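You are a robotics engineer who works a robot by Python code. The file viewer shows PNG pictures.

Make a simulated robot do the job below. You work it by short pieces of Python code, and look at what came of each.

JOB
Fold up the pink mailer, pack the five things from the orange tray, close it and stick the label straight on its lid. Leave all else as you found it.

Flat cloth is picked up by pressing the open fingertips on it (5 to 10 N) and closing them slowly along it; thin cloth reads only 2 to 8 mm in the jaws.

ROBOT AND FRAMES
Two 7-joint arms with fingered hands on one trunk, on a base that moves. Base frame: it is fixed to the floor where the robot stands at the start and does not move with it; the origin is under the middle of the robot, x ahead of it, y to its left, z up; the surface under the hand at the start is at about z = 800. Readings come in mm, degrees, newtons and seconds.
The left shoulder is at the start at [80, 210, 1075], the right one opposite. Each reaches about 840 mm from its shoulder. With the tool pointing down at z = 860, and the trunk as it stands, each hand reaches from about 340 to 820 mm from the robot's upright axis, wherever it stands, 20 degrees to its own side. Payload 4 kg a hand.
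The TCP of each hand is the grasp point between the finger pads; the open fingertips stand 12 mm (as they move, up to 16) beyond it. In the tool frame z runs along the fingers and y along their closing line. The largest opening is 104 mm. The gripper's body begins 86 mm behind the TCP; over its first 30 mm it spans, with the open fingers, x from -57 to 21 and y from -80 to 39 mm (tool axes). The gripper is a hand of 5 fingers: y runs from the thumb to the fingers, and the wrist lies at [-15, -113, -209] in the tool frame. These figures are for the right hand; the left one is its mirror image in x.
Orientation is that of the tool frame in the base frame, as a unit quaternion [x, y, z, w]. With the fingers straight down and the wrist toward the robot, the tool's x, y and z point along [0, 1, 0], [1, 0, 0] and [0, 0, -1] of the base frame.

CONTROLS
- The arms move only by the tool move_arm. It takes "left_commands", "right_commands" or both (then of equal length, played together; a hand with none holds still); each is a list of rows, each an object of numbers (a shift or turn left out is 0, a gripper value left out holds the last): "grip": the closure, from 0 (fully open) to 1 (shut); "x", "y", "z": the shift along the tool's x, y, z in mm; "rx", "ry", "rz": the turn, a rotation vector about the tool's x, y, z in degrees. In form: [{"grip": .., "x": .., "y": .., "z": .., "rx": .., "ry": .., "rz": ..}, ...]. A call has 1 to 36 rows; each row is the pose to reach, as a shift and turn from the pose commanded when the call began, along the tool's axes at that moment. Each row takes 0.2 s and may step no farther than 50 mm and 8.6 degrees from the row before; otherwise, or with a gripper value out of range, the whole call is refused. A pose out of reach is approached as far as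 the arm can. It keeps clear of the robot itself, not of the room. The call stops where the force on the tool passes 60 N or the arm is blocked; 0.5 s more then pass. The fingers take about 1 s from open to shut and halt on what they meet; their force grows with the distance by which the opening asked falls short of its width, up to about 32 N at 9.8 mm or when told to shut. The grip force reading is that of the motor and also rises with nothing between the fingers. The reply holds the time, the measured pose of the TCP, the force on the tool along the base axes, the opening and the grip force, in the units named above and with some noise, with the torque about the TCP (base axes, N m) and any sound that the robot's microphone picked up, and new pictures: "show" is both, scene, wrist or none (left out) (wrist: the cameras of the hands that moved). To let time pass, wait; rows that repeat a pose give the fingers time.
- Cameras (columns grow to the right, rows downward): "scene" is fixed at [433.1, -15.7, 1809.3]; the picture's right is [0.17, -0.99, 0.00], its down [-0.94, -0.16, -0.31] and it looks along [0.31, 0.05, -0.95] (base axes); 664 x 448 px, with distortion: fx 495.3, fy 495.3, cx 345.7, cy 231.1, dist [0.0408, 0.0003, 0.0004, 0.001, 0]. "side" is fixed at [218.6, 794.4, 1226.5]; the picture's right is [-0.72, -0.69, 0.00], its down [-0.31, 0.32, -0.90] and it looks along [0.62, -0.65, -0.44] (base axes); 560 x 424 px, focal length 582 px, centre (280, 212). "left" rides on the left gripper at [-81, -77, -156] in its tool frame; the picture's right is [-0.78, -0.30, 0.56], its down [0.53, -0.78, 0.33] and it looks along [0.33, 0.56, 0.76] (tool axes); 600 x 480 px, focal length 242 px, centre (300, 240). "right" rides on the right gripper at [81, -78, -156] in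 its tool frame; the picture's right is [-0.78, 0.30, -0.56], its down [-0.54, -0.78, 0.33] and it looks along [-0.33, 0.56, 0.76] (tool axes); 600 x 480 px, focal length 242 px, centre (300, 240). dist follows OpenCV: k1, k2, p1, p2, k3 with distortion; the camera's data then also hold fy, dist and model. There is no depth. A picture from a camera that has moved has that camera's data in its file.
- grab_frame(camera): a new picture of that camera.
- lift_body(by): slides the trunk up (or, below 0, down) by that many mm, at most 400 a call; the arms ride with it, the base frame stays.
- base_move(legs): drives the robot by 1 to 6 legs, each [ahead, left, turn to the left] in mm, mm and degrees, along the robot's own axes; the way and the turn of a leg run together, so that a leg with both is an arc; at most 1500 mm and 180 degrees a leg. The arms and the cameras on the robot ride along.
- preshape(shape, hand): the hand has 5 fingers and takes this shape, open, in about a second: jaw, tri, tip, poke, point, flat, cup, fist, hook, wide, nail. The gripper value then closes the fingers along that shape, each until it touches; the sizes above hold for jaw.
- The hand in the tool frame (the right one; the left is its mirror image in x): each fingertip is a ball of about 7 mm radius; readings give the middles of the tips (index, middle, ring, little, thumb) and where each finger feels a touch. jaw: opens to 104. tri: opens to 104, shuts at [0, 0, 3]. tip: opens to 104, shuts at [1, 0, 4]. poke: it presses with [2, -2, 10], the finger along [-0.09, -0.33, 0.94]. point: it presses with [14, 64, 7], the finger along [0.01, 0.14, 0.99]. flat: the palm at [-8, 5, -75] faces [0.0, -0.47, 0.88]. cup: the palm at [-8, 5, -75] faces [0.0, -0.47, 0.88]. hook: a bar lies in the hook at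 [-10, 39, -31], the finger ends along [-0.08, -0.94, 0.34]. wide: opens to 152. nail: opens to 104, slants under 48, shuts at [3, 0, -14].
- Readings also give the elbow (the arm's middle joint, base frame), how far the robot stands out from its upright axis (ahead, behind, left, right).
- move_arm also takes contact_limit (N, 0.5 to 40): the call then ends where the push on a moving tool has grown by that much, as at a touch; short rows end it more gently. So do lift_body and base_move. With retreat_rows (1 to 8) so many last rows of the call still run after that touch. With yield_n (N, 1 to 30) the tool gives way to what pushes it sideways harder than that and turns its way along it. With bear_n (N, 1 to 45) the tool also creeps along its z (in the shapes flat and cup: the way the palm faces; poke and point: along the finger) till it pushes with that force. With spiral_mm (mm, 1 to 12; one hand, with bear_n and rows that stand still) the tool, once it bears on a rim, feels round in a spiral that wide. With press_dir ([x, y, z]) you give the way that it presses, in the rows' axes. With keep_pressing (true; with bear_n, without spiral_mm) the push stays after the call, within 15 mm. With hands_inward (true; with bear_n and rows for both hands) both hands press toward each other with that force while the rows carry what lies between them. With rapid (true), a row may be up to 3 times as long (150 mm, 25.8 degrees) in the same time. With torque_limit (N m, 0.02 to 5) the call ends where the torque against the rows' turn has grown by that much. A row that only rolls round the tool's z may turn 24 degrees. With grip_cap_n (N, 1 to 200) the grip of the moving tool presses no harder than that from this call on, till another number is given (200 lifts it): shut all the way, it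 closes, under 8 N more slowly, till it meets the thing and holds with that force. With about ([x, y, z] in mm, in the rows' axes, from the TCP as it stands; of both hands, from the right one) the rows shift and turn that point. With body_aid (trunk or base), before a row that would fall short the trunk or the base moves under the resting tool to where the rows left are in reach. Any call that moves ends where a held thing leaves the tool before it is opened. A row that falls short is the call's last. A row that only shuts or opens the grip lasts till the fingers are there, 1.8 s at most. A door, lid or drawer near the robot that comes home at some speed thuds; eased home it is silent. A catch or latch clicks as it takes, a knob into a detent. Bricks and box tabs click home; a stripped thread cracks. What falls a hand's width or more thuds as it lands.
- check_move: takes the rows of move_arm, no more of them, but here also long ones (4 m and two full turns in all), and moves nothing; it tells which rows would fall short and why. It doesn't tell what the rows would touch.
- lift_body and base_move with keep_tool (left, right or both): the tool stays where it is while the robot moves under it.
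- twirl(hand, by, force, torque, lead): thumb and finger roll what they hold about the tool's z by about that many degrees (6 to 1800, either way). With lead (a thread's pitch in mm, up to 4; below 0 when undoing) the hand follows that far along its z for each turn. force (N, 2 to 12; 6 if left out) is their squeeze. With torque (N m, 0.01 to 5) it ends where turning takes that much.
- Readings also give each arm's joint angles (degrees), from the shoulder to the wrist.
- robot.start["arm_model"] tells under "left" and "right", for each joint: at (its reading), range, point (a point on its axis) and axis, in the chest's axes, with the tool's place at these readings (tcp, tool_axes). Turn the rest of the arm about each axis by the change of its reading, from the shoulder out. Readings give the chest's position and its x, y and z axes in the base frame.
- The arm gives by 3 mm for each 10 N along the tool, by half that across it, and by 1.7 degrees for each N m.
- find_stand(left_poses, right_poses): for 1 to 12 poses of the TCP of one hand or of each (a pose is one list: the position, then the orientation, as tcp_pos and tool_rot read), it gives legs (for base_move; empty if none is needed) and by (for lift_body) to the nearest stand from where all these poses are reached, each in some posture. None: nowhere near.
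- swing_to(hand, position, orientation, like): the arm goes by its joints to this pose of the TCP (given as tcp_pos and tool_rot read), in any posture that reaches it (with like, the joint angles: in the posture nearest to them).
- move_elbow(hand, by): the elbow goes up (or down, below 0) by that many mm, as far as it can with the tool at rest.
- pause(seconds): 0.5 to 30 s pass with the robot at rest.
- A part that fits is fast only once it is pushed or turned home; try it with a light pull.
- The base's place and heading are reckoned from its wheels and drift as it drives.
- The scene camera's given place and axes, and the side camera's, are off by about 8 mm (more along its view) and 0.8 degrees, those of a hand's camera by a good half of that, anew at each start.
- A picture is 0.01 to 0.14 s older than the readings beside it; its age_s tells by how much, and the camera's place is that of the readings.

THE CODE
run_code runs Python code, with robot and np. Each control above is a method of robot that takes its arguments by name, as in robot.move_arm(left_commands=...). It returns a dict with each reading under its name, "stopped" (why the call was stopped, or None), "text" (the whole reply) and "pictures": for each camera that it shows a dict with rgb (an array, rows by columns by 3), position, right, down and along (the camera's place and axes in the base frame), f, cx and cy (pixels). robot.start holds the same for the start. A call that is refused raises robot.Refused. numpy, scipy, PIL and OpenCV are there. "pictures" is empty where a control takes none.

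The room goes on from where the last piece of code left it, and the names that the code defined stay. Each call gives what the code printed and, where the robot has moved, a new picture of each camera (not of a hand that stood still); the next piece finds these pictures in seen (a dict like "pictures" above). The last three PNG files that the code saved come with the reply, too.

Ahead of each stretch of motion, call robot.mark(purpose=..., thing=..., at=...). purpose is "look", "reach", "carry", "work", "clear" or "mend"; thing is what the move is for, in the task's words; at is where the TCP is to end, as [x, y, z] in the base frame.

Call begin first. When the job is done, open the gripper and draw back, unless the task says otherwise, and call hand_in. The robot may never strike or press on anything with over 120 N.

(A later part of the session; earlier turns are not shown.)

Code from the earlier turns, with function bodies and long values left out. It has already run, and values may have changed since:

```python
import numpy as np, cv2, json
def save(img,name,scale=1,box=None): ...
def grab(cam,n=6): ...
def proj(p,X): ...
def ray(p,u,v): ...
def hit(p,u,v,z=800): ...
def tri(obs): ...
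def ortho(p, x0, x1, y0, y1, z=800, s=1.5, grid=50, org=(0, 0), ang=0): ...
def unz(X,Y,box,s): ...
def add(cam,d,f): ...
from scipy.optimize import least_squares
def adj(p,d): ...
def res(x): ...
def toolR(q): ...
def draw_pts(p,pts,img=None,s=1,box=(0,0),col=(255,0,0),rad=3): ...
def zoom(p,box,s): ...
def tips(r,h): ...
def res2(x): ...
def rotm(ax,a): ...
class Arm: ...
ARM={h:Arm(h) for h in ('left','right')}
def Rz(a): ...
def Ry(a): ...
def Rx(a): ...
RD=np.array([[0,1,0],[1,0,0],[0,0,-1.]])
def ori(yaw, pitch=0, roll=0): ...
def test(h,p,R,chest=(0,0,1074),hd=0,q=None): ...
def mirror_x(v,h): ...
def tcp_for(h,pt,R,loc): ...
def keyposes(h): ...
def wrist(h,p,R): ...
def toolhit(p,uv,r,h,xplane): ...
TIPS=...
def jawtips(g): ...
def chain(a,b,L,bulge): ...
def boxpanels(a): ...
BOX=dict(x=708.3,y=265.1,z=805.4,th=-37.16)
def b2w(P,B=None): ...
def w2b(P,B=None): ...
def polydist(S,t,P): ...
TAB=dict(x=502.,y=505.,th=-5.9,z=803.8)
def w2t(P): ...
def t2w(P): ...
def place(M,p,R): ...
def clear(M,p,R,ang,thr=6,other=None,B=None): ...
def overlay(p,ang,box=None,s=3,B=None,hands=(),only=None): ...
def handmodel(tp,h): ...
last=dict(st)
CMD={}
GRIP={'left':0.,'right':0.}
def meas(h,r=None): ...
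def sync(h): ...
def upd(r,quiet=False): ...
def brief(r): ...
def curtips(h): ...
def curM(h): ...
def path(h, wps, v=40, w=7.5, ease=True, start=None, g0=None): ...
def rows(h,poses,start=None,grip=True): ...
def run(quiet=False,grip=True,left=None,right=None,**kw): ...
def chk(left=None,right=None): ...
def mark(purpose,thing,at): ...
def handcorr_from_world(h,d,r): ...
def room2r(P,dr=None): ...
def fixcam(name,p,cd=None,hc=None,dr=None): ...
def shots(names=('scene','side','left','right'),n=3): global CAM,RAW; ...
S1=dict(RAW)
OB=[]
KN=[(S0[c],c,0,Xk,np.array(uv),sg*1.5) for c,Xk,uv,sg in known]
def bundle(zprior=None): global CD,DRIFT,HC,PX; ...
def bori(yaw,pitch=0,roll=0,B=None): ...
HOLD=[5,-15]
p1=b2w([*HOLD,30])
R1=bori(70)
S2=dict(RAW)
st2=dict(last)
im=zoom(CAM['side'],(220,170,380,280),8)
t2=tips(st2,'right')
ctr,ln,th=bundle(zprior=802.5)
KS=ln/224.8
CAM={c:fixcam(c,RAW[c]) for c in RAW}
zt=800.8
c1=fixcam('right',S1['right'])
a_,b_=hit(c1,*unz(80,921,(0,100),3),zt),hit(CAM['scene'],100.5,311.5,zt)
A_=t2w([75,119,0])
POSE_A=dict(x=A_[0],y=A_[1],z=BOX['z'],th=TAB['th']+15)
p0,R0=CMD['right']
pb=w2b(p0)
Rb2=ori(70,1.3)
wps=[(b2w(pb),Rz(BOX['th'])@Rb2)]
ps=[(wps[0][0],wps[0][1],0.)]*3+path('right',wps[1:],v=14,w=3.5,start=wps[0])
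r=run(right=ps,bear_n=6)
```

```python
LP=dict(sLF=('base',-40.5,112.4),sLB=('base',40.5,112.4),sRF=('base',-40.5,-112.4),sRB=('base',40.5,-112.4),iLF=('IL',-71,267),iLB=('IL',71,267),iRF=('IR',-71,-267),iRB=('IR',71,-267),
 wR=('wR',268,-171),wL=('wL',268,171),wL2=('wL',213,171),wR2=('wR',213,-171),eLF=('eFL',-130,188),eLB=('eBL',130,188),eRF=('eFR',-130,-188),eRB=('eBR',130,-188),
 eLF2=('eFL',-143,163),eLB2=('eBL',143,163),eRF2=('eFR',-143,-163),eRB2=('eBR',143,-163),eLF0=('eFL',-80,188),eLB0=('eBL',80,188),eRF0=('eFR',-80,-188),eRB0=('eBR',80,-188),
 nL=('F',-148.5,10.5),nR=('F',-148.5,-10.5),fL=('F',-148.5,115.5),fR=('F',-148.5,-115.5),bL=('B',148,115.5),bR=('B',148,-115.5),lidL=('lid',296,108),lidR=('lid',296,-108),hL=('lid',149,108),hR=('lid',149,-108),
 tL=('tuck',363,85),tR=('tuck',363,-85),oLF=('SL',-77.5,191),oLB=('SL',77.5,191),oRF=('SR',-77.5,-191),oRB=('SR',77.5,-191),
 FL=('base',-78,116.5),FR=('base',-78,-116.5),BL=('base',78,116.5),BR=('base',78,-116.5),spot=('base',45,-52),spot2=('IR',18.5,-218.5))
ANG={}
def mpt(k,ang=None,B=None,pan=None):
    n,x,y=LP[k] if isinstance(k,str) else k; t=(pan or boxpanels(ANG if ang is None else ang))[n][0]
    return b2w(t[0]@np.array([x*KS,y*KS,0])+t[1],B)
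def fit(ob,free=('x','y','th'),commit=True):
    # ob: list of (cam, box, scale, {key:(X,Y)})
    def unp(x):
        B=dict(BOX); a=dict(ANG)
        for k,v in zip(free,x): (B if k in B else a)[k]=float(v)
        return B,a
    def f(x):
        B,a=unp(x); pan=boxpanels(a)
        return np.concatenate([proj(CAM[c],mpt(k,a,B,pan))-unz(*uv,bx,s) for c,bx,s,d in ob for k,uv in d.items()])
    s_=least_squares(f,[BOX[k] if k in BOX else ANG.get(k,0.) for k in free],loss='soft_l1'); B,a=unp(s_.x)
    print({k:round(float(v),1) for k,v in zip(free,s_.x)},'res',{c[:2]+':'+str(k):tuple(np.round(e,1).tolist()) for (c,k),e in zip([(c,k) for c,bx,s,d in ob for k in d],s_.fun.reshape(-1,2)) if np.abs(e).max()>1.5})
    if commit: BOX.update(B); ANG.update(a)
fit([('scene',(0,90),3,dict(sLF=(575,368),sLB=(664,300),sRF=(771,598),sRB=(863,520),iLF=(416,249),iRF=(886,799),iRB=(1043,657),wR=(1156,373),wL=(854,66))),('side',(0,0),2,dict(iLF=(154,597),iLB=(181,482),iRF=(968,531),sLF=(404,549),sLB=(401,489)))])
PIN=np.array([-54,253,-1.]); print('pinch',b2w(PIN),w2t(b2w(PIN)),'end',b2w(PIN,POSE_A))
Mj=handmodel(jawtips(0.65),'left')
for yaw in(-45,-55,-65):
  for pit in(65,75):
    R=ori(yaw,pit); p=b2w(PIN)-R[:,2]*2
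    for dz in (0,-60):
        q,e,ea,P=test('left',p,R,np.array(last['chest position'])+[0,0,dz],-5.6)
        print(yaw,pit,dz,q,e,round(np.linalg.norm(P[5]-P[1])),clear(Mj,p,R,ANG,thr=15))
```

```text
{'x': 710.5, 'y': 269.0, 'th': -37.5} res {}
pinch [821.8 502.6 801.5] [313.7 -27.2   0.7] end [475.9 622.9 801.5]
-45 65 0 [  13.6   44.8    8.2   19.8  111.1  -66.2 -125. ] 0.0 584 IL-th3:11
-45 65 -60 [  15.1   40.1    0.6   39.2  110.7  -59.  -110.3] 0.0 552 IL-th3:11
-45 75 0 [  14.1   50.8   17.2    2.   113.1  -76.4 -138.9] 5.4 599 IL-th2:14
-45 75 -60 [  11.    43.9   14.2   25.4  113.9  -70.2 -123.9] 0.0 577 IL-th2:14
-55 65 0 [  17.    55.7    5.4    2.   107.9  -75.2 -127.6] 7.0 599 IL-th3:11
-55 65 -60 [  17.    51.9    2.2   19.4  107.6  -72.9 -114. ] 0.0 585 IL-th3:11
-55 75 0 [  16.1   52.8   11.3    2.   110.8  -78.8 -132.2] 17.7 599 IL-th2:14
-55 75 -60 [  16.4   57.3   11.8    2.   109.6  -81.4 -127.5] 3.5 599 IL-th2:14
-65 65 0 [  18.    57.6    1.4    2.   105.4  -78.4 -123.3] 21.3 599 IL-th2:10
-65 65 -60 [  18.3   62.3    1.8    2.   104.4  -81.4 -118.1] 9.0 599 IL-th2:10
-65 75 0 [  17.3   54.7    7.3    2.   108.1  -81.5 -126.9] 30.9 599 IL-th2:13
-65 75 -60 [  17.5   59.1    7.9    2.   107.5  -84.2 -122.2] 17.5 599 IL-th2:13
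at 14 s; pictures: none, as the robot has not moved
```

```python
Rp=ori(-43,70); pp=b2w(PIN)-Rp[:,2]*2; hd=Rz(-43)@[1,0,0]
pre=pp-hd*65
mark('reach','pink mailer',pp)
r=upd(robot.preshape(shape='tri',hand='left'),True); print(r['left_fingertips'],r['left_finger_gap']); TIPS['tri0']=curtips('left'); GRIP['left']=0
pl=path('left',[(pre-hd*60+[0,0,50],ori(-36,58),0.5),(pre,Rp,0.6)],v=42)
pr=path('right',[(CMD['right'][0]+[0,0,45],CMD['right'][1])],v=20)
chk(left=pl+[(pp,Rp,.6)],right=pr)
for p,R,g in pl[::2]: print(clear(handmodel(jawtips(g),'left'),p,R,ANG,thr=15),end='|')
r=run(left=pl,right=pr); print(r['left_fingertips'])
shots(); 
im=overlay(CAM['left'],ANG,(150,60,600,420),3); draw_pts(CAM['left'],[b2w(PIN)],im,3,(150,60)); save(im,'a.png')
```

```text
[[-8.5, 59.2, 2.4], [9.5, 59.4, 4.7], [24.7, -7.0, -53.9], [36.6, -8.3, -56.4], [-7.0, -54.3, 4.2]] 100.0
check: every row is in reach
left fingertips at the last pose, as now bent (base frame): [[831.0, 481.0, 857.0], [844.0, 494.0, 858.0], [799.0, 558.0, 814.0], [805.0, 568.0, 814.0], [805.0, 509.0, 750.0]]
right fingertips at the last pose, as now bent (base frame): [[576.0, 424.0, 852.0], [593.0, 422.0, 851.0], [610.0, 419.0, 855.0], [624.0, 414.0, 874.0], [560.0, 307.0, 851.0]]
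||||||t 18.7 stopped: None
  left box [-119.6  259.8    0.3] w [773.9, 547.9, 802.8] F [-0.1, 0.0, 0.1] gap 41.2 gf 0.1 elb [326.0, 676.0, 862.7]
  right box [-168.    -8.7   51.8] w [572.0, 364.5, 854.3] F [0.3, 0.0, 0.6] gap 100.1 gf 0.1 elb [337.1, 148.4, 886.7]
  > left joints allow a turn about the tool's z of: [60.0, -100.0]
  > right joints allow a turn about the tool's z of: [240.0, -130.0]
[[-8.1, 26.2, 3.2], [9.3, 28.1, 4.3], [24.8, -7.9, -55.0], [36.6, -8.5, -61.7], [0.6, -28.8, 3.1]]
at 19 s; pictures: scene, right, left, side, a.png
```

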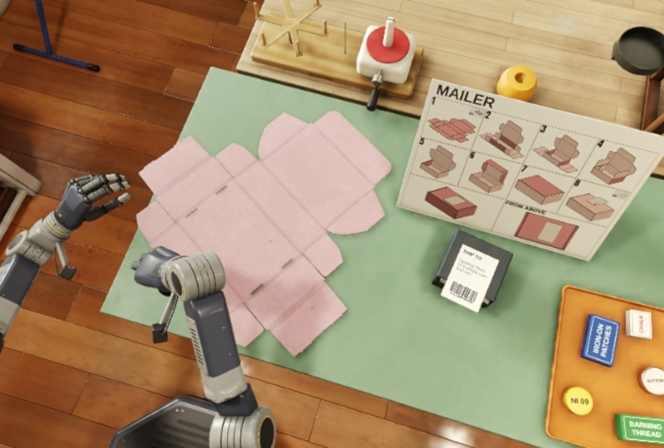

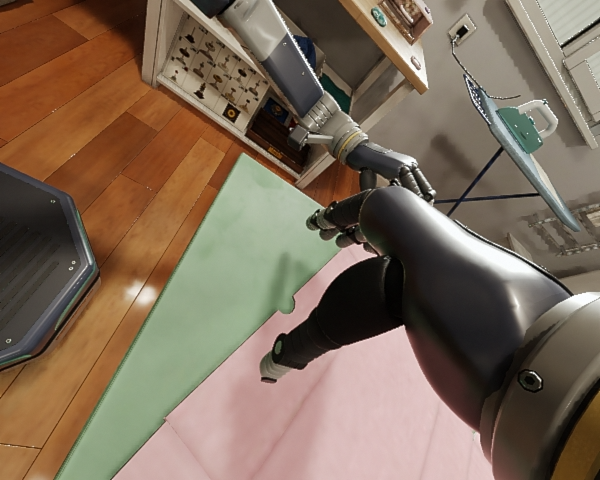

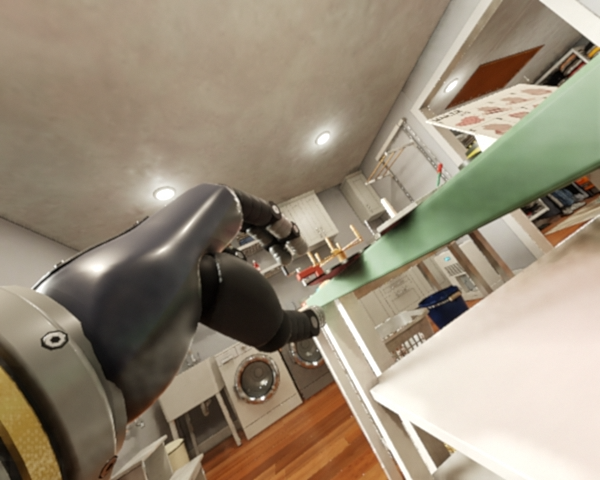

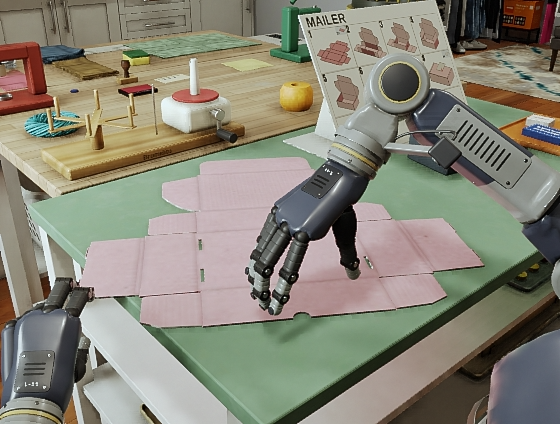

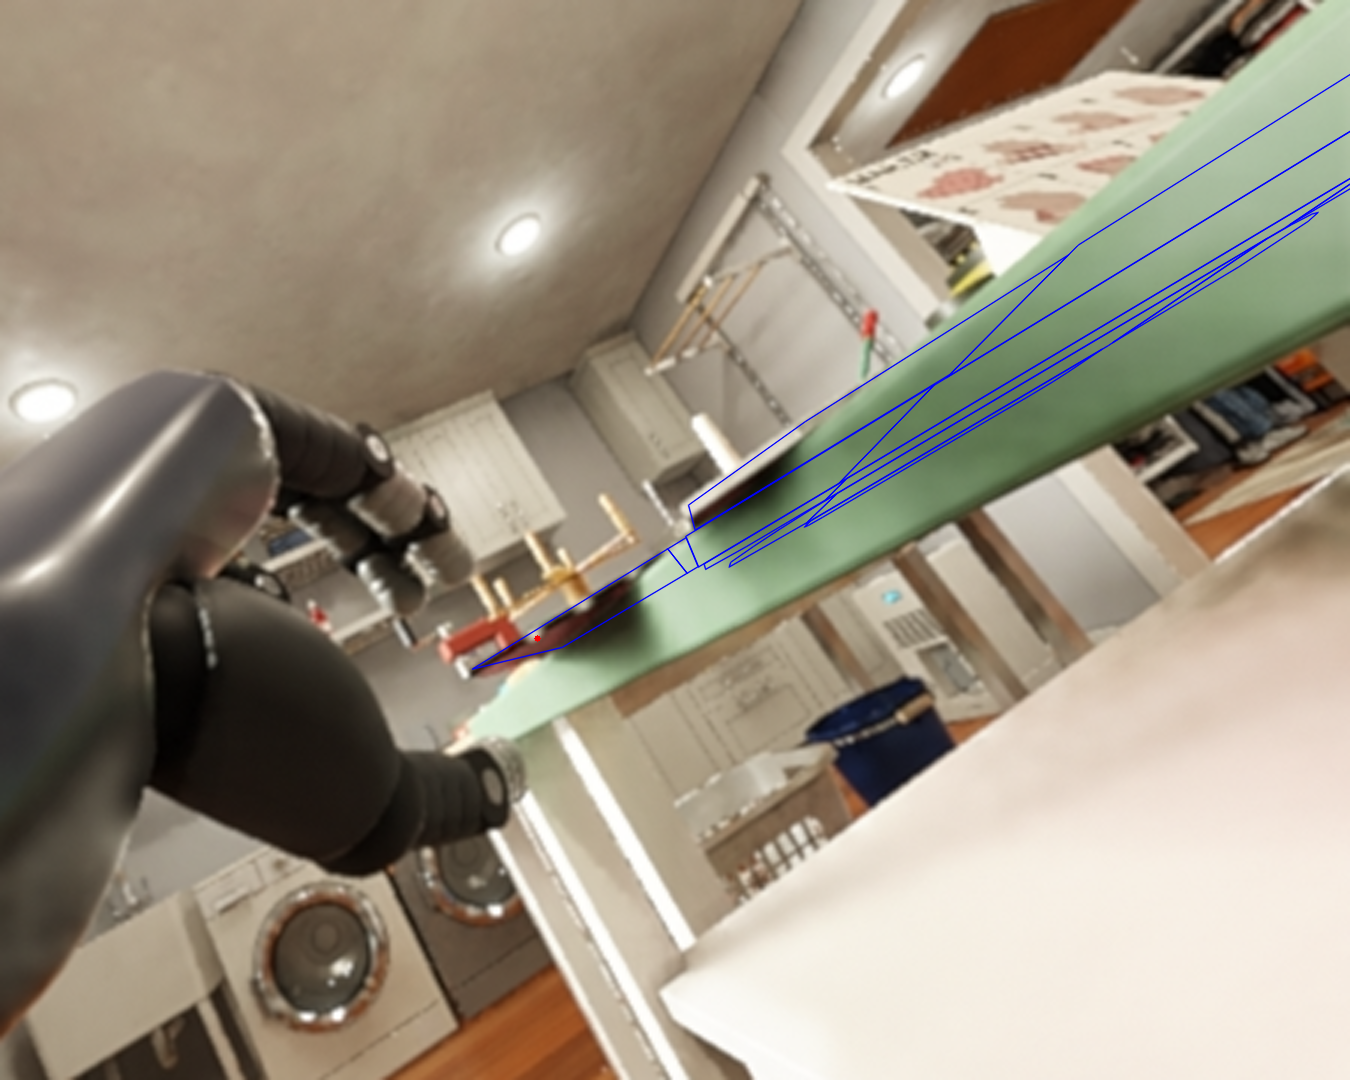

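```python
c1l=fixcam('left',S1['left'])
X_,e=tri([(CAM['left'],*unz(663,988,(150,60),3)),(CAM['side'],*unz(26,540,(60,130),3)),(c1l,*unz(228,520,(350,0),5))]); print('shelf corner',X_,w2t(X_),e)
for uv in [(100,345),(140,385),(172,420)]: print(w2t(hit(CAM['side'],*uv,X_[2])))
print('front shelf', [w2t(hit(CAM['side'],*uv,X_[2])) for uv in [(370,420),(450,360),(555,290)]])
save(zoom(fixcam('side',S1['side']),(0,180,560,424),3),'a.png')
wps=[]
Bs=dict(BOX); pbx=w2b(pp); Rbx=Rz(-BOX['th'])@Rp
Mt=handmodel(np.array([[8,7,3],[-9,7,4],[-25,-8,-55],[-37,-8,-60],[0,-8,3.]]),'left')
pe=b2w(pbx,POSE_A)
for t in np.linspace(0,1,7):
    f=1-(1-t)**1.25
    p=pp+(pe-pp)*t+np.array([0.3,0.95,0])*18*np.sin(np.pi*t); R=Rz((POSE_A['th']-Bs['th'])*f)@Rp; wps.append((p,R))
    S=place(Mt,p,R); Q=w2t(S[:,:3]); print(p,clear(Mt,p,R,{},thr=40,B=dict(BOX,z=0)),'lowest',(Q[:,2]-S[:,3]).min().round(), 'cam',Q[-1])
```

```text
shelf corner [1071.9  434.5  603. ] [ 569.6   14.8 -197.8] [array([-1. ,  0.4]), array([0.2, 0.8]), array([ 0.5, -0.8])]
[ 446.3   16.1 -197.8]
[ 322.5   21.5 -197.8]
[ 232.9   22.3 -197.8]
front shelf [array([  55. ,  233.8, -197.8]), array([  56.1,  425.6, -197.8]), array([  43.4,  746.7, -197.8])]
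[820.4 503.9 802.2] TABLE-ff3:13 lowest -81.0 cam [104.7 -67.5 -21.3]
[765.4 532.2 802.2] TABLE-cam:27 lowest -81.0 cam [ 43.4 -55.3 -21.3]
[709.6 558.3 802.2] TABLE-cam:16 lowest -81.0 cam [-12.8 -42.3 -21.3]
[652.6 580.4 802.2]  lowest -81.0 cam [-65.2 -27.8 -21.3]
[594.2 598.  802.2]  lowest -81.0 cam [-115.2  -12.3  -21.3]
[534.5 611.5 802.2]  lowest -81.0 cam [-164.3    2.7  -21.3]
[474.  622.8 802.2]  lowest -81.0 cam [-215.5   12.9  -21.3]
at 19 s; pictures: a.png
```

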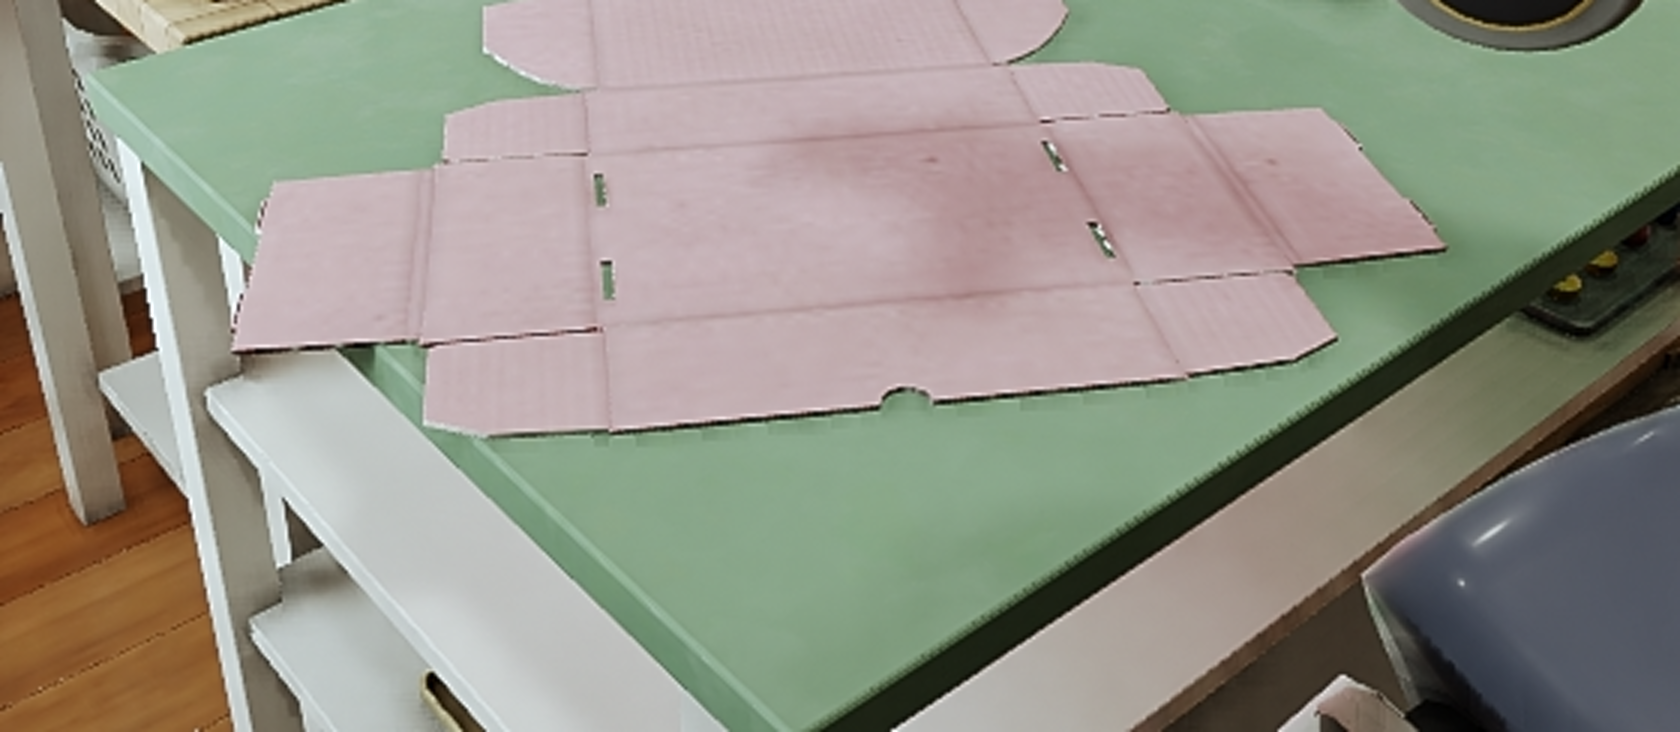

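```python
run(left=path('left',[(pp,Rp,0.68)],v=24),quiet=True)
r=run(left=[(pp,Rp,1.0)],grip_cap_n=14); print(r['left_fingertips'])
if r['left_finger_gap']<4 and not r['stopped']:
    wps=[]
    for t in np.linspace(0,1,9)[1:]:
        f=1-(1-t)**1.25
        wps.append((pp+(pe-pp)*t+np.array([0.3,0.95,0])*26*np.sin(np.pi*t),Rz((POSE_A['th']-Bs['th'])*f)@Rp))
    pl=path('left',wps,v=22,w=4)
    mark('carry','pink mailer',pe)
    r=run(left=pl)
shots(); save(overlay(CAM['scene'],{},(0,90,420,448),3,B=POSE_A),'a.png'); save(overlay(CAM['side'],{},None,2,B=POSE_A),'b.png')
```

```text
t 22.1 stopped: None
  left box [-54.9 252.9  -1.3] w [821.0, 503.1, 801.2] F [0.4, 0.0, 1.6] gap 1.0 gf 13.6 elb [386.1, 651.2, 901.9]
  right box [-168.    -8.8   51.8] w [571.9, 364.4, 854.3] F [0.1, 0.0, -0.8] gap 100.1 gf 0.0 elb [337.1, 148.4, 886.7]
  > left_mean force: [0.14, -0.04, 0.47]
  > left_touch: [[-8.8, 2.9, 5.1], [8.5, 2.8, 7.1], -, -, [0.3, -3.1, 0.2]]
  > right_mean force: [-0.01, 0.01, 0.11]
  > left joints allow a turn about the tool's z of: [10.0, -90.0]
[[-9.2, 7.2, 3.8], [10.0, 6.5, 3.9], [24.6, -7.9, -61.5], [35.7, -8.6, -66.8], [0.0, -6.4, 3.2]]
t 27.1 stopped: None
  left box [-386.1  146.3   -0.4] w [493.4, 620.3, 802.1] F [-0.8, -0.2, 0.7] gap 0.5 gf 14.0 elb [-0.3, 551.7, 900.1]
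  right box [-168.2   -9.    51.4] w [571.6, 364.4, 853.9] F [-0.6, -0.3, -0.5] gap 100.1 gf 0.0 elb [337.1, 148.4, 886.7]
  > left_touch: [[-8.8, 2.3, 6.6], [6.2, 1.9, 6.3], -, -, [-0.7, -2.3, -0.2]]
  > left hand out of reach, approached as far as the arm can: row 17 (row 17: the arm would meet the robot's body; short by 8.0 mm and 1.0 degrees)
  > left joints allow a turn about the tool's z of: [270.0, 0.0]
at 27 s; pictures: scene, left, side, a.png, b.png
```

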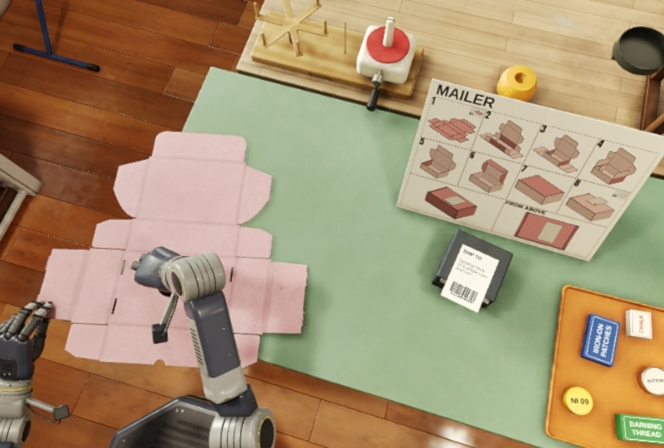

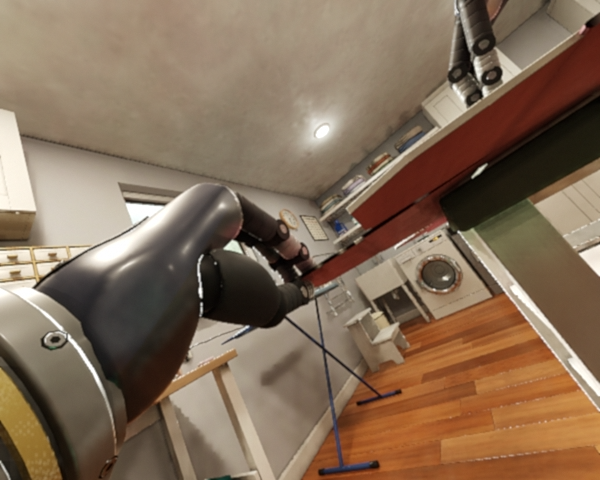

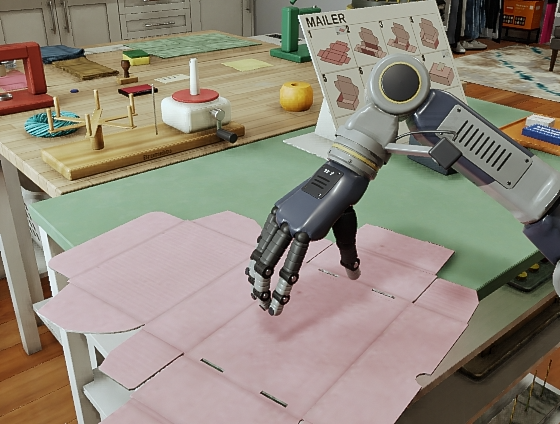

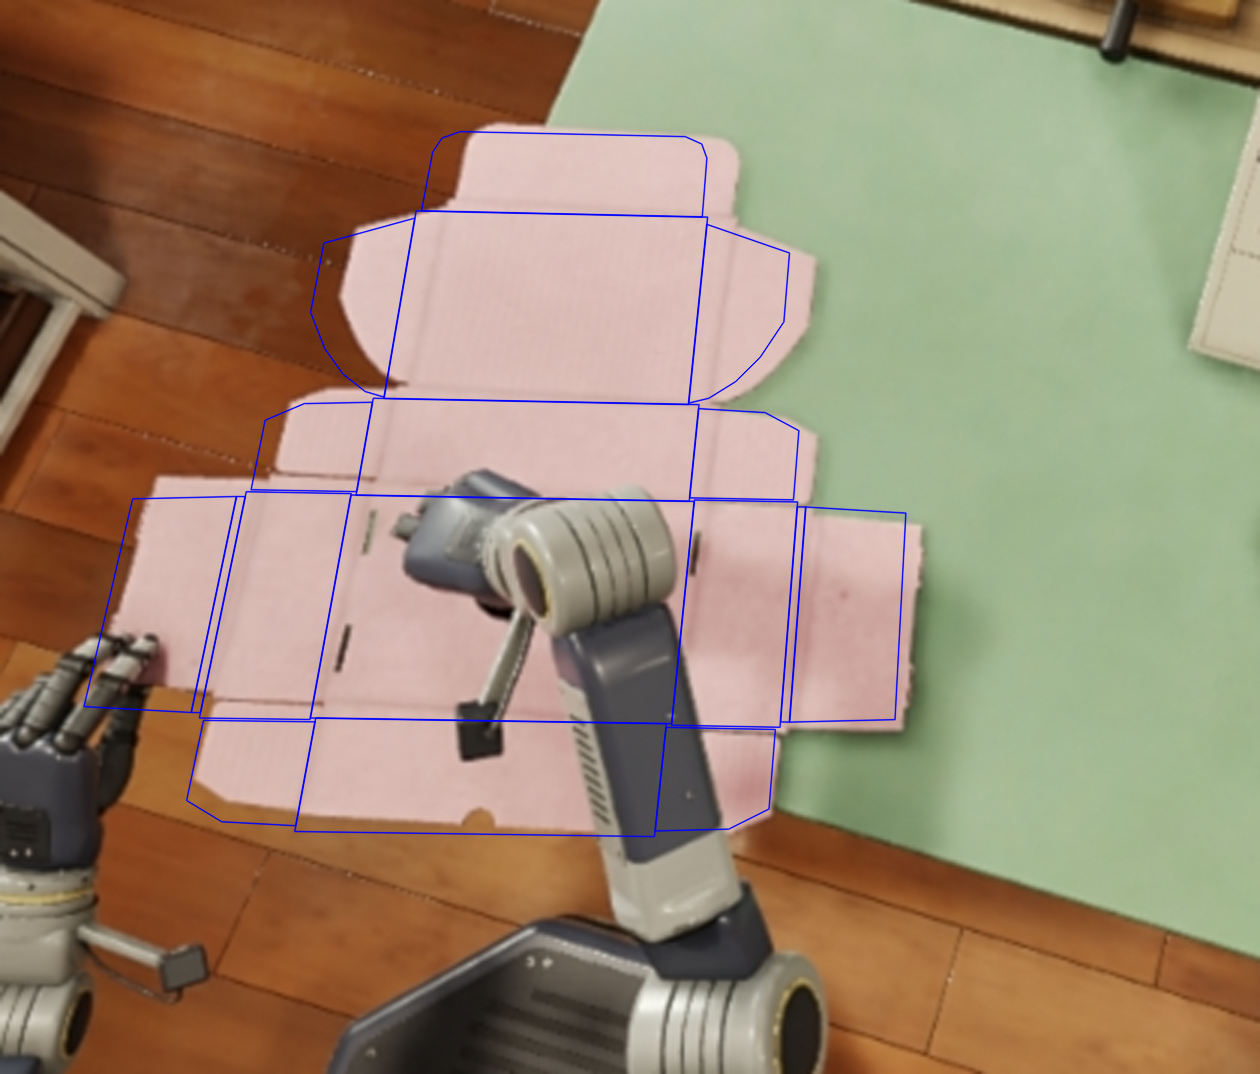

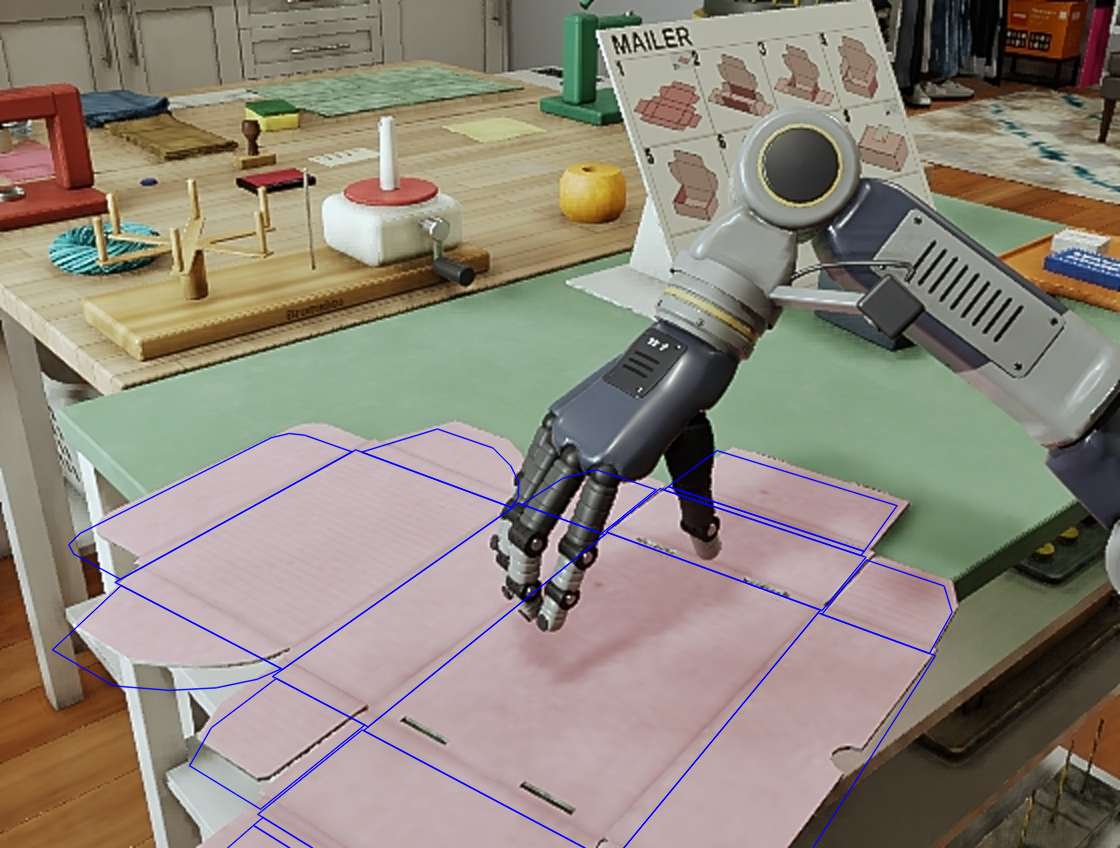

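```python
def run(quiet=False,grip=True,left=None,right=None,**kw):
    H={h:ps for h,ps in(('left',left),('right',right)) if ps}
    n=max(len(p) for p in H.values()); H={h:ps+[ps[-1]]*(n-len(ps)) for h,ps in H.items()}
    for i in range(0,n,36):
        r=robot.move_arm(**{h+'_commands':rows(h,ps[i:i+36],grip=grip) for h,ps in H.items()},**kw); upd(r,True)
        short='out of reach' in r['text']; r['bad']=bool(r['stopped']) or short
        for h,ps in H.items():
            e=ps[i:i+36][-1]
            if r['bad'] or 'bear_n' in kw or 'yield_n' in kw: sync(h)
            else: CMD[h]=(e[0],e[1])
            if grip and e[2] is not None and not r['bad']: GRIP[h]=e[2]
        if r['bad']: break
    if not quiet or r['bad']: brief(r)
    return r
sync('left')
fit([('scene',(0,90),3,dict(sLF=(343,648),sLB=(369,532),sRB=(695,553),iLB=(157,476),iRF=(903,730),iRB=(919,525),wR=(817,257),wL=(355,228),eLF=(192,781),eLB=(290,403),eRB=(818,436))),('side',(0,0),2,dict(iRF=(911,502),iRB=(724,446),sLF=(546,797),sLB=(423,729),sRF=(765,586),sRB=(657,546),wR=(449,421)))])
print(POSE_A, w2t([BOX['x'],BOX['y'],800]))
for pt in [(135,100),(135,105),(76,119),(-76,119),(-76,-119),(-135,40),(160,100)]: print(pt,w2t(b2w([*pt,0])))
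save(overlay(CAM['side'],ANG,None,2),'b.png')
print(last['left_joint angles'],last['chest position'])
```

```text
{'x': 576.0, 'y': 373.3, 'th': 6.6} res {'sc:eLF': (1.5, -0.8), 'si:iRB': (3.6, 0.2), 'si:sLF': (0.3, 1.7), 'si:sRF': (0.4, 1.5), 'si:wR': (3.4, -0.6)}
{'x': np.float64(569.2554746040443), 'y': np.float64(381.66041182500066), 'z': 802.5, 'th': 9.1} [ 82.5 126.7  -0.8]
(135, 100) [192.6  -0.3   1.7]
(135, 105) [191.5  -5.1   1.7]
(76, 119) [130.9  -6.    1.7]
(-76, 119) [-17.5  27.    1.7]
(-76, -119) [ 34.2 259.3   1.7]
(-135, 40) [-57.9 116.9   1.7]
(160, 100) [217.   -5.7   1.7]
[20.0, -38.1, 1.4, 97.5, 163.7, -50.1, -164.7] [95.2, 401.8, 1124.8]
at 27 s; pictures: b.png
```

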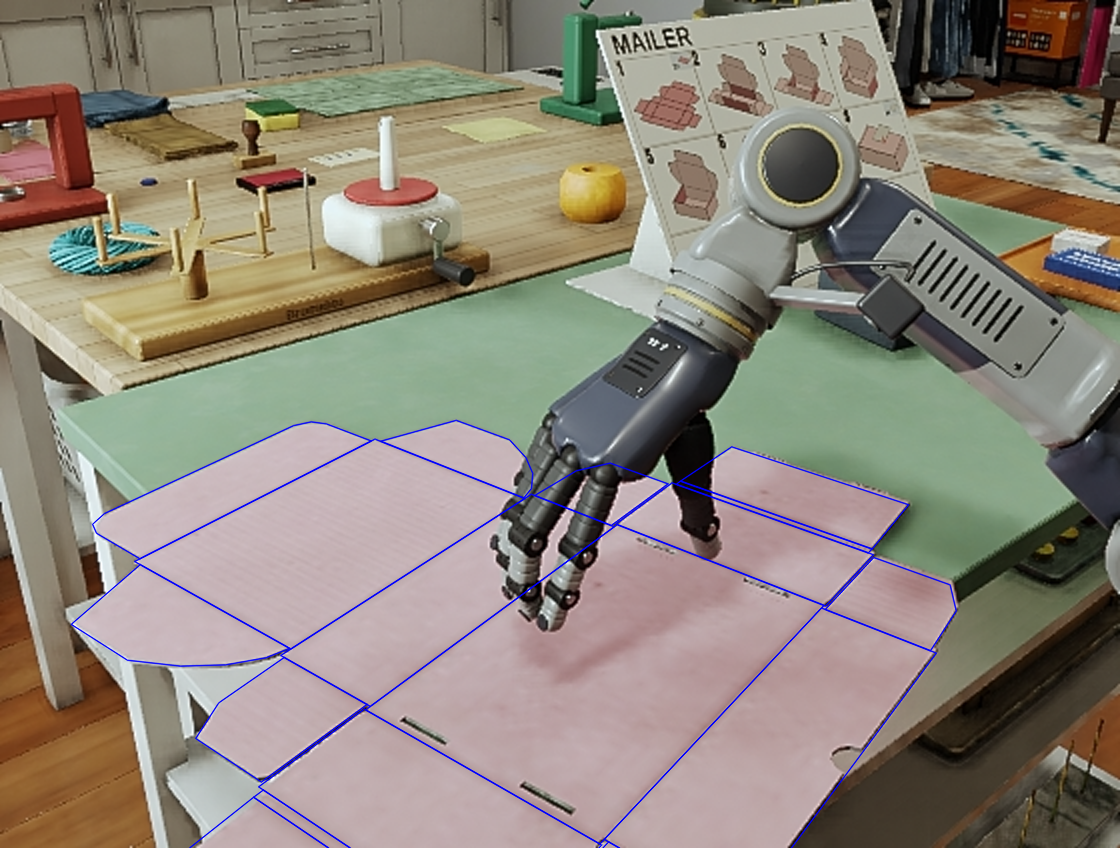

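```python
B2=dict(BOX); v_=Rz(BOX['th'])@[0,14,0]; B2['x']+=v_[0]; B2['y']+=v_[1]
for g in (1,0.5,0):
  M=handmodel(jawtips(g),'right')
  for yaw,x in ((45,-5),(60,-10),(70,-15),(70,0)):
    p=b2w([x,-20,11]); R=bori(yaw,1)
    print(g,yaw,x,'|',clear(M,p,R,dict(F=120),12).replace('base','b'),'|',clear(M,p,R,dict(F=90,B=105),12),'|',clear(M,p,R,dict(F=90,B=115),12))
MF=handmodel(TIPS['flat'],'left')
def fori(yaw,down,roll=0,B=None):
    # flat hand: fingers head along yaw, tilted down by 'down', rolled about the fingers' line (+ lifts the left side)
    return Rz((B or BOX)['th']+yaw)@Ry(down)@Rx(roll)@Ry(-28.1)@RD
def wallpt(side,phi,r,off,y):
    a=np.radians(phi); return np.array([side*(76.5*KS+r*np.cos(a)+off*np.sin(a)),y,r*np.sin(a)-off*np.cos(a)])
ch=np.array(last['chest position']); hdg=last['robot x, y, heading'][2]
for yaw in(-55,-65,-75):
  q=ARM['left'].q0
  for phi,dn,rl in((0,5,0),(30,10,0),(60,18,0),(90,25,-10),(115,25,-20)):
    R=fori(yaw,dn,rl); p=tcp_for('left',b2w(wallpt(-1,phi,58,9,45),B2),R,TIPS['flat'][3])
    q,e,ea,P=test('left',p,R,ch,hdg,q)
    print(yaw,phi,q,e,'wrist',(P[5]-ch)@Rz(hdg),'elb',(P[3]-ch)@Rz(hdg),clear(MF,p,R,dict(F=phi),6,B=B2))
```

```text
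1 45 -5 | b-ff3:0 F-th1:3 TABLE-ff3:2 | base-ff3:0 B-lf1:7 lid-lf1:1 TABLE-ff3:2 | base-ff3:0 B-lf1:-5 lid-palm:-14 tuck-wrist:1 wR-wrist:7 TABLE-ff3:2
1 60 -10 | b-ff3:0 F-th1:1 TABLE-ff3:2 | base-ff3:0 B-lf1:9 lid-palm:1 TABLE-ff3:2 | base-ff3:0 B-lf1:-3 lid-palm:-14 tuck-wrist:-13 wR-wrist:-12 TABLE-ff3:2
1 70 -15 | b-ff3:0 F-th1:-1 TABLE-ff3:2 | base-ff3:0 lid-palm:4 TABLE-ff3:2 | base-ff3:0 B-lf1:2 lid-wrist:-23 tuck-wrist:-21 wR-wrist:-22 TABLE-ff3:2
1 70 0 | b-ff3:0 TABLE-ff3:2 | base-ff3:0 B-lf1:-0 lid-palm:-10 tuck-wrist:2 wR-wrist:-1 TABLE-ff3:2 | base-ff3:0 B-lf1:-9 lid-wrist:-35 tuck-wrist:-30 wR-wrist:-37 TABLE-ff3:2
0.5 45 -5 | b-th3:0 F-th1:-10 TABLE-th3:2 | base-th3:0 B-lf1:-3 lid-lf1:-2 TABLE-th3:2 | base-th3:0 B-lf2:-8 lid-palm:-14 tuck-wrist:1 wR-wrist:7 TABLE-th3:2
0.5 60 -10 | b-th3:0 F-th1:-8 TABLE-th3:2 | base-th3:0 B-lf1:3 lid-palm:1 TABLE-th3:2 | base-th3:0 B-lf1:-10 lid-palm:-14 tuck-wrist:-13 wR-wrist:-12 TABLE-th3:2
0.5 70 -15 | b-th3:0 F-th1:-8 TABLE-th3:2 | base-th3:0 B-lf1:10 lid-palm:4 TABLE-th3:2 | base-th3:0 B-lf1:-3 lid-wrist:-23 tuck-wrist:-21 wR-wrist:-22 TABLE-th3:2
0.5 70 0 | b-th3:0 F-th1:7 TABLE-th3:2 | base-th3:0 B-lf1:-5 lid-palm:-10 tuck-wrist:2 wR-wrist:-1 TABLE-th3:2 | base-th3:0 B-lf2:-9 lid-wrist:-35 tuck-wrist:-30 wR-wrist:-37 TABLE-th3:2
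0 45 -5 | b-th3:0 F-th1:-12 TABLE-th3:2 | base-th3:0 B-lf2:-4 lid-lf1:-4 TABLE-th3:2 | base-th3:0 B-rf1:-9 lid-palm:-14 tuck-wrist:1 wR-wrist:7 TABLE-th3:2
0 60 -10 | b-th3:0 F-th1:-11 TABLE-th3:2 | base-th3:0 B-lf1:1 lid-palm:1 TABLE-th3:2 | base-th3:0 B-lf2:-9 lid-palm:-14 tuck-wrist:-13 wR-wrist:-12 TABLE-th3:2
0 70 -15 | b-th3:0 F-th1:-9 TABLE-th3:2 | base-th3:0 B-lf1:9 lid-palm:4 TABLE-th3:2 | base-th3:0 B-lf1:-3 lid-wrist:-23 tuck-wrist:-21 wR-wrist:-22 TABLE-th3:2
0 70 0 | b-th3:0 F-th1:6 TABLE-th3:2 | base-th3:0 B-lf1:-5 lid-palm:-10 tuck-wrist:2 wR-wrist:-1 TABLE-th3:2 | base-th3:0 B-lf3:-8 lid-wrist:-35 tuck-wrist:-30 wR-wrist:-37 TABLE-th3:2
-55 0 [ 29.4 -52.8 -13.4 123.4  54.5 -55.9 -92.5] 0.0 wrist [ 133.2  181.8 -240.7] elb [-143.    89.5 -166.1] F-lf3:-8
-55 30 [ 12.9 -49.2 -14.2 132.7  37.8 -51.  -65.3] 0.0 wrist [ 142.9  176.5 -189.9] elb [-157.2  159.9 -181.4] F-lf2:-7
-55 60 [ 10.8 -35.7 -21.1 139.4  17.5 -68.6 -41.2] 0.0 wrist [ 173.4  168.3 -134.3] elb [-110.5  180.  -232.6] F-lf2:-1
-55 90 [ 13.8 -11.5 -26.2 137.8  19.1 -94.1 -17.5] 0.0 wrist [224.8 168.9 -91.9] elb [   0.6  198.9 -290. ] F-lf3:0
-55 115 [ 16.2  -2.9 -23.6 132.4  29.2 -97.8  -8. ] 0.0 wrist [259.7 183.2 -90.5] elb [  43.7  207.2 -298.2] F-lf3:0
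-65 0 [ 33.7 -44.2 -10.4 122.2  54.5 -73.6 -93.8] 0.0 wrist [ 159.6  214.9 -240.7] elb [-110.    87.8 -201.5] F-lf3:-8
-65 30 [ 17.3 -41.1  -8.  131.3  46.8 -69.3 -73.9] 0.0 wrist [ 168.1  208.6 -189.9] elb [-125.5  148.4 -213.2] F-lf2:-8
-65 60 [  7.7 -27.8  -8.9 137.5  32.6 -80.2 -50.5] 0.0 wrist [ 196.4  198.3 -134.3] elb [ -78.4  190.8 -256.1] F-lf2:-2
-65 90 [   4.5   -6.2   -8.6  134.8   32.2 -101.   -27. ] 0.0 wrist [246.5 194.8 -91.9] elb [  25.8  207.8 -295.7] F-lf3:0
-65 115 [   8.6    1.8   -9.1  128.4   39.2 -105.   -17.8] 0.0 wrist [282.9 207.2 -90.5] elb [  67.2  210.4 -299.9] F-lf3:0
-75 0 [ 32.  -34.   -7.7 119.2  56.  -86.1 -92.8] 0.0 wrist [ 191.4  243.  -240.7] elb [ -79.9  113.4 -237.5] F-lf3:-8
-75 30 [ 12.2 -30.9   0.3 127.9  53.4 -82.1 -75.6] 0.0 wrist [ 198.6  235.8 -189.9] elb [ -89.7  172.6 -246.9] F-lf2:-8
-75 60 [ -3.1 -19.5   7.2 133.5  44.5 -90.1 -56. ] 0.0 wrist [ 224.3  223.9 -134.3] elb [ -40.7  212.7 -276. ] F-lf2:-4
-75 90 [  -5.4   -0.6    7.7  130.2   40.9 -109.   -36.4] 0.0 wrist [272.4 216.6 -91.9] elb [  54.8  208.3 -299.2] F-lf3:0
-75 115 [   6.8    7.    -2.4  123.1   46.  -112.6  -26.8] 0.0 wrist [309.8 226.8 -90.5] elb [  94.3  211.6 -299.6] F-lf3:0
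at 27 s; pictures: none, as the robot has not moved
```

```python
def touchpose(h,M,R,ref,pt_b,pans,ang,nrm_b,B=None,gap=0.):
    # place tool point 'ref' at pt_b (box frame), then shift along nrm_b (pointing away from the card) until the hand just touches
    p=tcp_for(h,b2w(pt_b,B),R,ref); nw=Rz((B or BOX)['th'])@nrm_b; pan=boxpanels(ang)
    def dist(s):
        S=place(M,p+nw*s,R); S[:,:3]=w2b(S[:,:3],B); return min(polydist(S,*pan[n]).min() for n in pans)
    s=45.
    for i in range(60):
        d=dist(s)-gap
        if d<0.1 or s<-30: break
        s-=d
    return p+nw*s
for yaw,dn0 in((-88,-3),(-80,-3)):
  q=np.array([14,50,-10,25,105,-85,-120.])
  for phi in(0,15,30,45,60,75,90,105,115):
    a=np.radians(phi); Rw=Rz(B2['th'])@Ry(-phi)@Rz(-B2['th'])
    f=1 if phi<60 else 1
    R=Rw@fori(yaw-(phi/115)*(12 if yaw==-88 else 20),dn0,0,B2)
    p=touchpose('left',MF,R,TIPS['flat'][0],wallpt(1,phi,56,8,112-min(phi,40)*0.6),['B','lid','eBL','wL'],dict(B=phi),np.array([np.sin(a),0,-np.cos(a)]),B2)
    q,e,ea,P=test('left',p,R,ch,hdg,q)
    print(yaw,phi,q,e,round(np.linalg.norm(P[5]-P[1])),'wrist',(P[5]-ch)@Rz(hdg),clear(MF,p,R,dict(B=phi),8,B=B2))
M=handmodel(jawtips(1),'right')
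for yaw,pit,x in ((25,20,-15),(35,20,-15),(25,30,-10)):
    p=b2w([x,-10,11],B2); R=bori(yaw,pit); q,e,ea,P=test('right',p,R,ch,hdg,last['right_joint angles'])
    print(yaw,pit,clear(M,p,R,dict(B=120),20,B=B2),q,e,(P[5]-ch)@Rz(hdg),(P[3]-ch)@Rz(hdg))
```

```text
-88 0 [  26.9   59.4  -18.     2.    82.8  -89.4 -120.7] 0.1 599 wrist [ 543.9  441.4 -294.3] eBL-ff1:0 wL-lf2:5
-88 15 [  28.6   53.4  -18.    17.2   84.2  -86.8 -126.2] 0.0 587 wrist [ 544.2  431.7 -276.8] eBL-palm:0 wL-lf1:4 TABLE-mf3:6
-88 30 [  30.3   48.9  -20.1   29.6   86.9  -83.6 -133.2] 0.0 570 wrist [ 539.1  420.6 -256.9] eBL-palm:0 wL-lf1:4 TABLE-ff3:3
-88 45 [  32.7   44.7  -22.3   41.1   89.2  -80.5 -141.1] 0.0 548 wrist [ 527.1  410.9 -237.4] eBL-palm:-0 wL-lf1:4
-88 60 [  35.7   40.5  -23.7   51.6   90.6  -78.1 -150.2] 0.0 523 wrist [ 507.8  405.5 -221. ] eBL-palm:0 wL-lf1:3
-88 75 [  38.4   35.6  -23.9   61.4   91.4  -76.4 -160.5] 0.0 495 wrist [ 483.3  398.8 -209.6] eBL-palm:0 wL-lf1:3
-88 90 [  37.9   29.5  -19.    70.5   90.1  -76.8 -172. ] 0.2 467 wrist [ 454.9  390.8 -204.3] eBL-palm:0 wL-lf1:3
-88 105 [  60.2   25.   -46.    84.6   92.9  -68.2 -172. ] 25.1 417 wrist [ 405.4  374.9 -195.3] eBL-palm:0 wL-lf1:2
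-88 115 [  76.7   22.9  -63.6   93.4   90.9  -63.6 -172. ] 42.4 382 wrist [ 369.9  361.6 -191.7] eBL-palm:0 wL-palm:1
-80 0 [  34.9   44.1  -23.9   31.    86.1  -83.9 -105.5] 0.0 568 wrist [ 506.6  433.  -294.7] eBL-mf1:0
-80 15 [  33.9   44.1  -23.2   32.5   88.8  -81.5 -118.7] 0.0 565 wrist [ 512.7  425.8 -285.8] eBL-palm:0 wL-lf2:7
-80 30 [  33.5   43.   -22.2   37.2   90.3  -79.6 -130.2] 0.0 556 wrist [ 514.8  417.2 -271.1] eBL-palm:0 wL-lf1:5 TABLE-ff3:3
-80 45 [  33.9   40.9  -21.5   44.    91.2  -78.2 -140.9] 0.0 541 wrist [ 510.5  409.7 -253.8] eBL-palm:-0 wL-lf1:4
-80 60 [  35.2   38.1  -21.    51.8   91.8  -77.5 -151.4] 0.0 522 wrist [ 498.4  406.  -236.7] eBL-palm:0 wL-lf1:4
-80 75 [  36.8   34.2  -20.4   60.4   92.1  -76.9 -162. ] 0.0 498 wrist [ 479.5  400.3 -222.3] eBL-palm:-0 wL-lf1:3
-80 90 [  36.1   28.9  -16.    70.    90.   -77.5 -172. ] 1.3 469 wrist [ 453.9  391.6 -209.4] eBL-palm:-0 wL-lf1:3
-80 105 [  57.3   24.4  -42.    84.2   92.3  -69.2 -172. ] 20.6 418 wrist [ 407.6  374.8 -194.6] eBL-palm:0 wL-lf1:3
-80 115 [  63.4   18.2  -45.1   93.7   84.7  -69.8 -172. ] 31.9 381 wrist [ 373.7  359.8 -184.9] eBL-palm:0 wL-palm:1
25 20 base-th3:-2 B-rf1:20 lid-lf1:13 TABLE-th3:-0 [  1.3   7.5 -26.8 108.4  13.8 -59.1 -10.9] 0.0 [ 333.1 -100.6 -153.5] [  99.3 -220.6 -299.7]
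35 20 base-th3:-2 B-lf1:16 lid-lf1:6 TABLE-th3:-0 [  4.9  10.2 -25.4 105.7  28.3 -62.7 -25.6] 0.0 [ 355.9 -121.8 -153.6] [ 112.4 -222.6 -298.3]
25 30 base-th3:-3 lid-rf1:19 TABLE-th3:-1 [  2.9   0.1 -24.9 108.   20.5 -43.9 -21.1] 0.0 [ 318.3 -114.5 -186.9] [  59.9 -218.6 -300. ]
at 27 s; pictures: none, as the robot has not moved
```

```python
def bwpose(phi,B):
    I=lambda ys:np.interp(phi,[0,15,30,45,60,75,90,105,125],ys)
    a=np.radians(phi); roll=I([0,15,30,42,50,55,58,60,62])
    R=Rz(B['th']+I([0,0,0,0,0,-2,-4,-6,-8]))@Ry(-roll)@Rz(-B['th'])@fori(I([-80,-81,-83,-86,-88,-88,-88,-88,-88]),-8,0,B)
    return touchpose('left',MF,R,TIPS['flat'][0],wallpt(1,phi,I([58,58,60,62,68,74,76,76,74]),8,I([106,104,94,74,58,52,50,50,50])),['B','lid','eBL','wL'],dict(B=phi),np.array([np.sin(a),0,-np.cos(a)]),B),R
q=np.array([14,50,-10,25,105,-85,-120.])
Hp,HR=b2w([-12,-10,13],B2),bori(25,25); HS=place(handmodel(jawtips(1),'right'),Hp,HR)
for phi in(0,8,15,22,30,45,60,75,90,105,115,125):
    p,R=bwpose(phi,B2); q,e,ea,P=test('left',p,R,ch,hdg,q)
    T=w2b(p+mirror_x(TIPS['flat'],'left')@R.T,B2); 
    print(phi,q,e,round(np.linalg.norm(P[5]-P[1])),'idx',T[0],'th',T[4],clear(MF,p,R,dict(B=phi),8,other=HS,B=B2))
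```

```text
0 [  32.3   45.3  -19.8   24.7   88.7  -85.2 -110.4] 0.0 578 idx [136.1 106.  -23.3] th [ 94.4 146.  -24.9] B-ff2:8 eBL-palm:0 wL-lf2:5
8 [  32.2   45.   -18.9   26.1   89.7  -84.4 -117.1] 0.0 575 idx [138.8 104.9 -15.3] th [ 98.1 145.3 -22.6] B-ff2:8 eBL-palm:0 wL-lf2:5
15 [  32.1   44.5  -17.9   27.9   90.4  -83.8 -122.8] 0.0 573 idx [140.2 104.   -7.9] th [101.1 144.7 -20. ] B-ff2:8 eBL-palm:0 wL-lf2:5
22 [  31.4   44.4  -16.8   29.    91.   -83.4 -128.6] 0.0 571 idx [141.8  99.3  -0.4] th [105.  140.7 -17. ] B-ff2:7 eBL-palm:0 wL-lf2:4 TABLE-ff3:8
30 [  30.8   43.9  -15.7   31.5   91.5  -82.9 -134.6] 0.0 567 idx [142.2  94.    9. ] th [108.7 136.1 -12.1] B-ff2:6 eBL-palm:-0 wL-lf1:2 TABLE-ff3:7
45 [  29.1   42.8  -15.4   37.6   92.   -81.5 -141.8] 0.0 555 idx [139.5  74.   26.2] th [112.9 118.1   0.1] B-ff1:2 lid-mf1:8 eBL-palm:0 wL-lf1:6
60 [  28.6   41.1  -16.3   45.1   92.1  -79.9 -144. ] 0.0 539 idx [134.4  58.   46. ] th [112.7 103.4  17.6] B-ff1:3 lid-ff1:5 eBL-palm:0 wL-mf1:6 IL-cam:-10
75 [  29.6   39.6  -17.8   51.3   93.2  -80.5 -144.7] 0.0 523 idx [120.2  52.   65.3] th [102.6  98.   35.2] B-ff1:2 lid-ff1:2 eBL-palm:0 wL-ff1:2 IL-cam:-18
90 [  31.4   37.7  -20.    56.5   94.4  -81.6 -144.9] 0.0 510 idx [101.5  50.   76. ] th [87.2 96.5 44.9] B-th3:-0 lid-ff1:4 eBL-palm:3 wL-ff1:4 IL-cam:-15
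105 [  33.1   36.7  -22.1   59.3   95.8  -82.8 -145.7] 0.0 502 idx [86.  50.  80.8] th [74.3 96.9 49.1] B-th3:-0 eBL-th2:4 IL-cam:-12
115 [  34.5   35.6  -23.9   61.3   96.7  -83.2 -146.2] 0.0 496 idx [75.3 50.  81.5] th [65.  97.  49.5] B-th3:0 eBL-th2:4 IL-cam:-12
125 [  35.9   34.5  -25.4   63.2   97.4  -83.8 -146.9] 0.0 490 idx [64.2 50.  80.6] th [55.3 97.1 48.4] B-th3:0 eBL-th2:4 IL-cam:-13
at 27 s; pictures: none, as the robot has not moved
```

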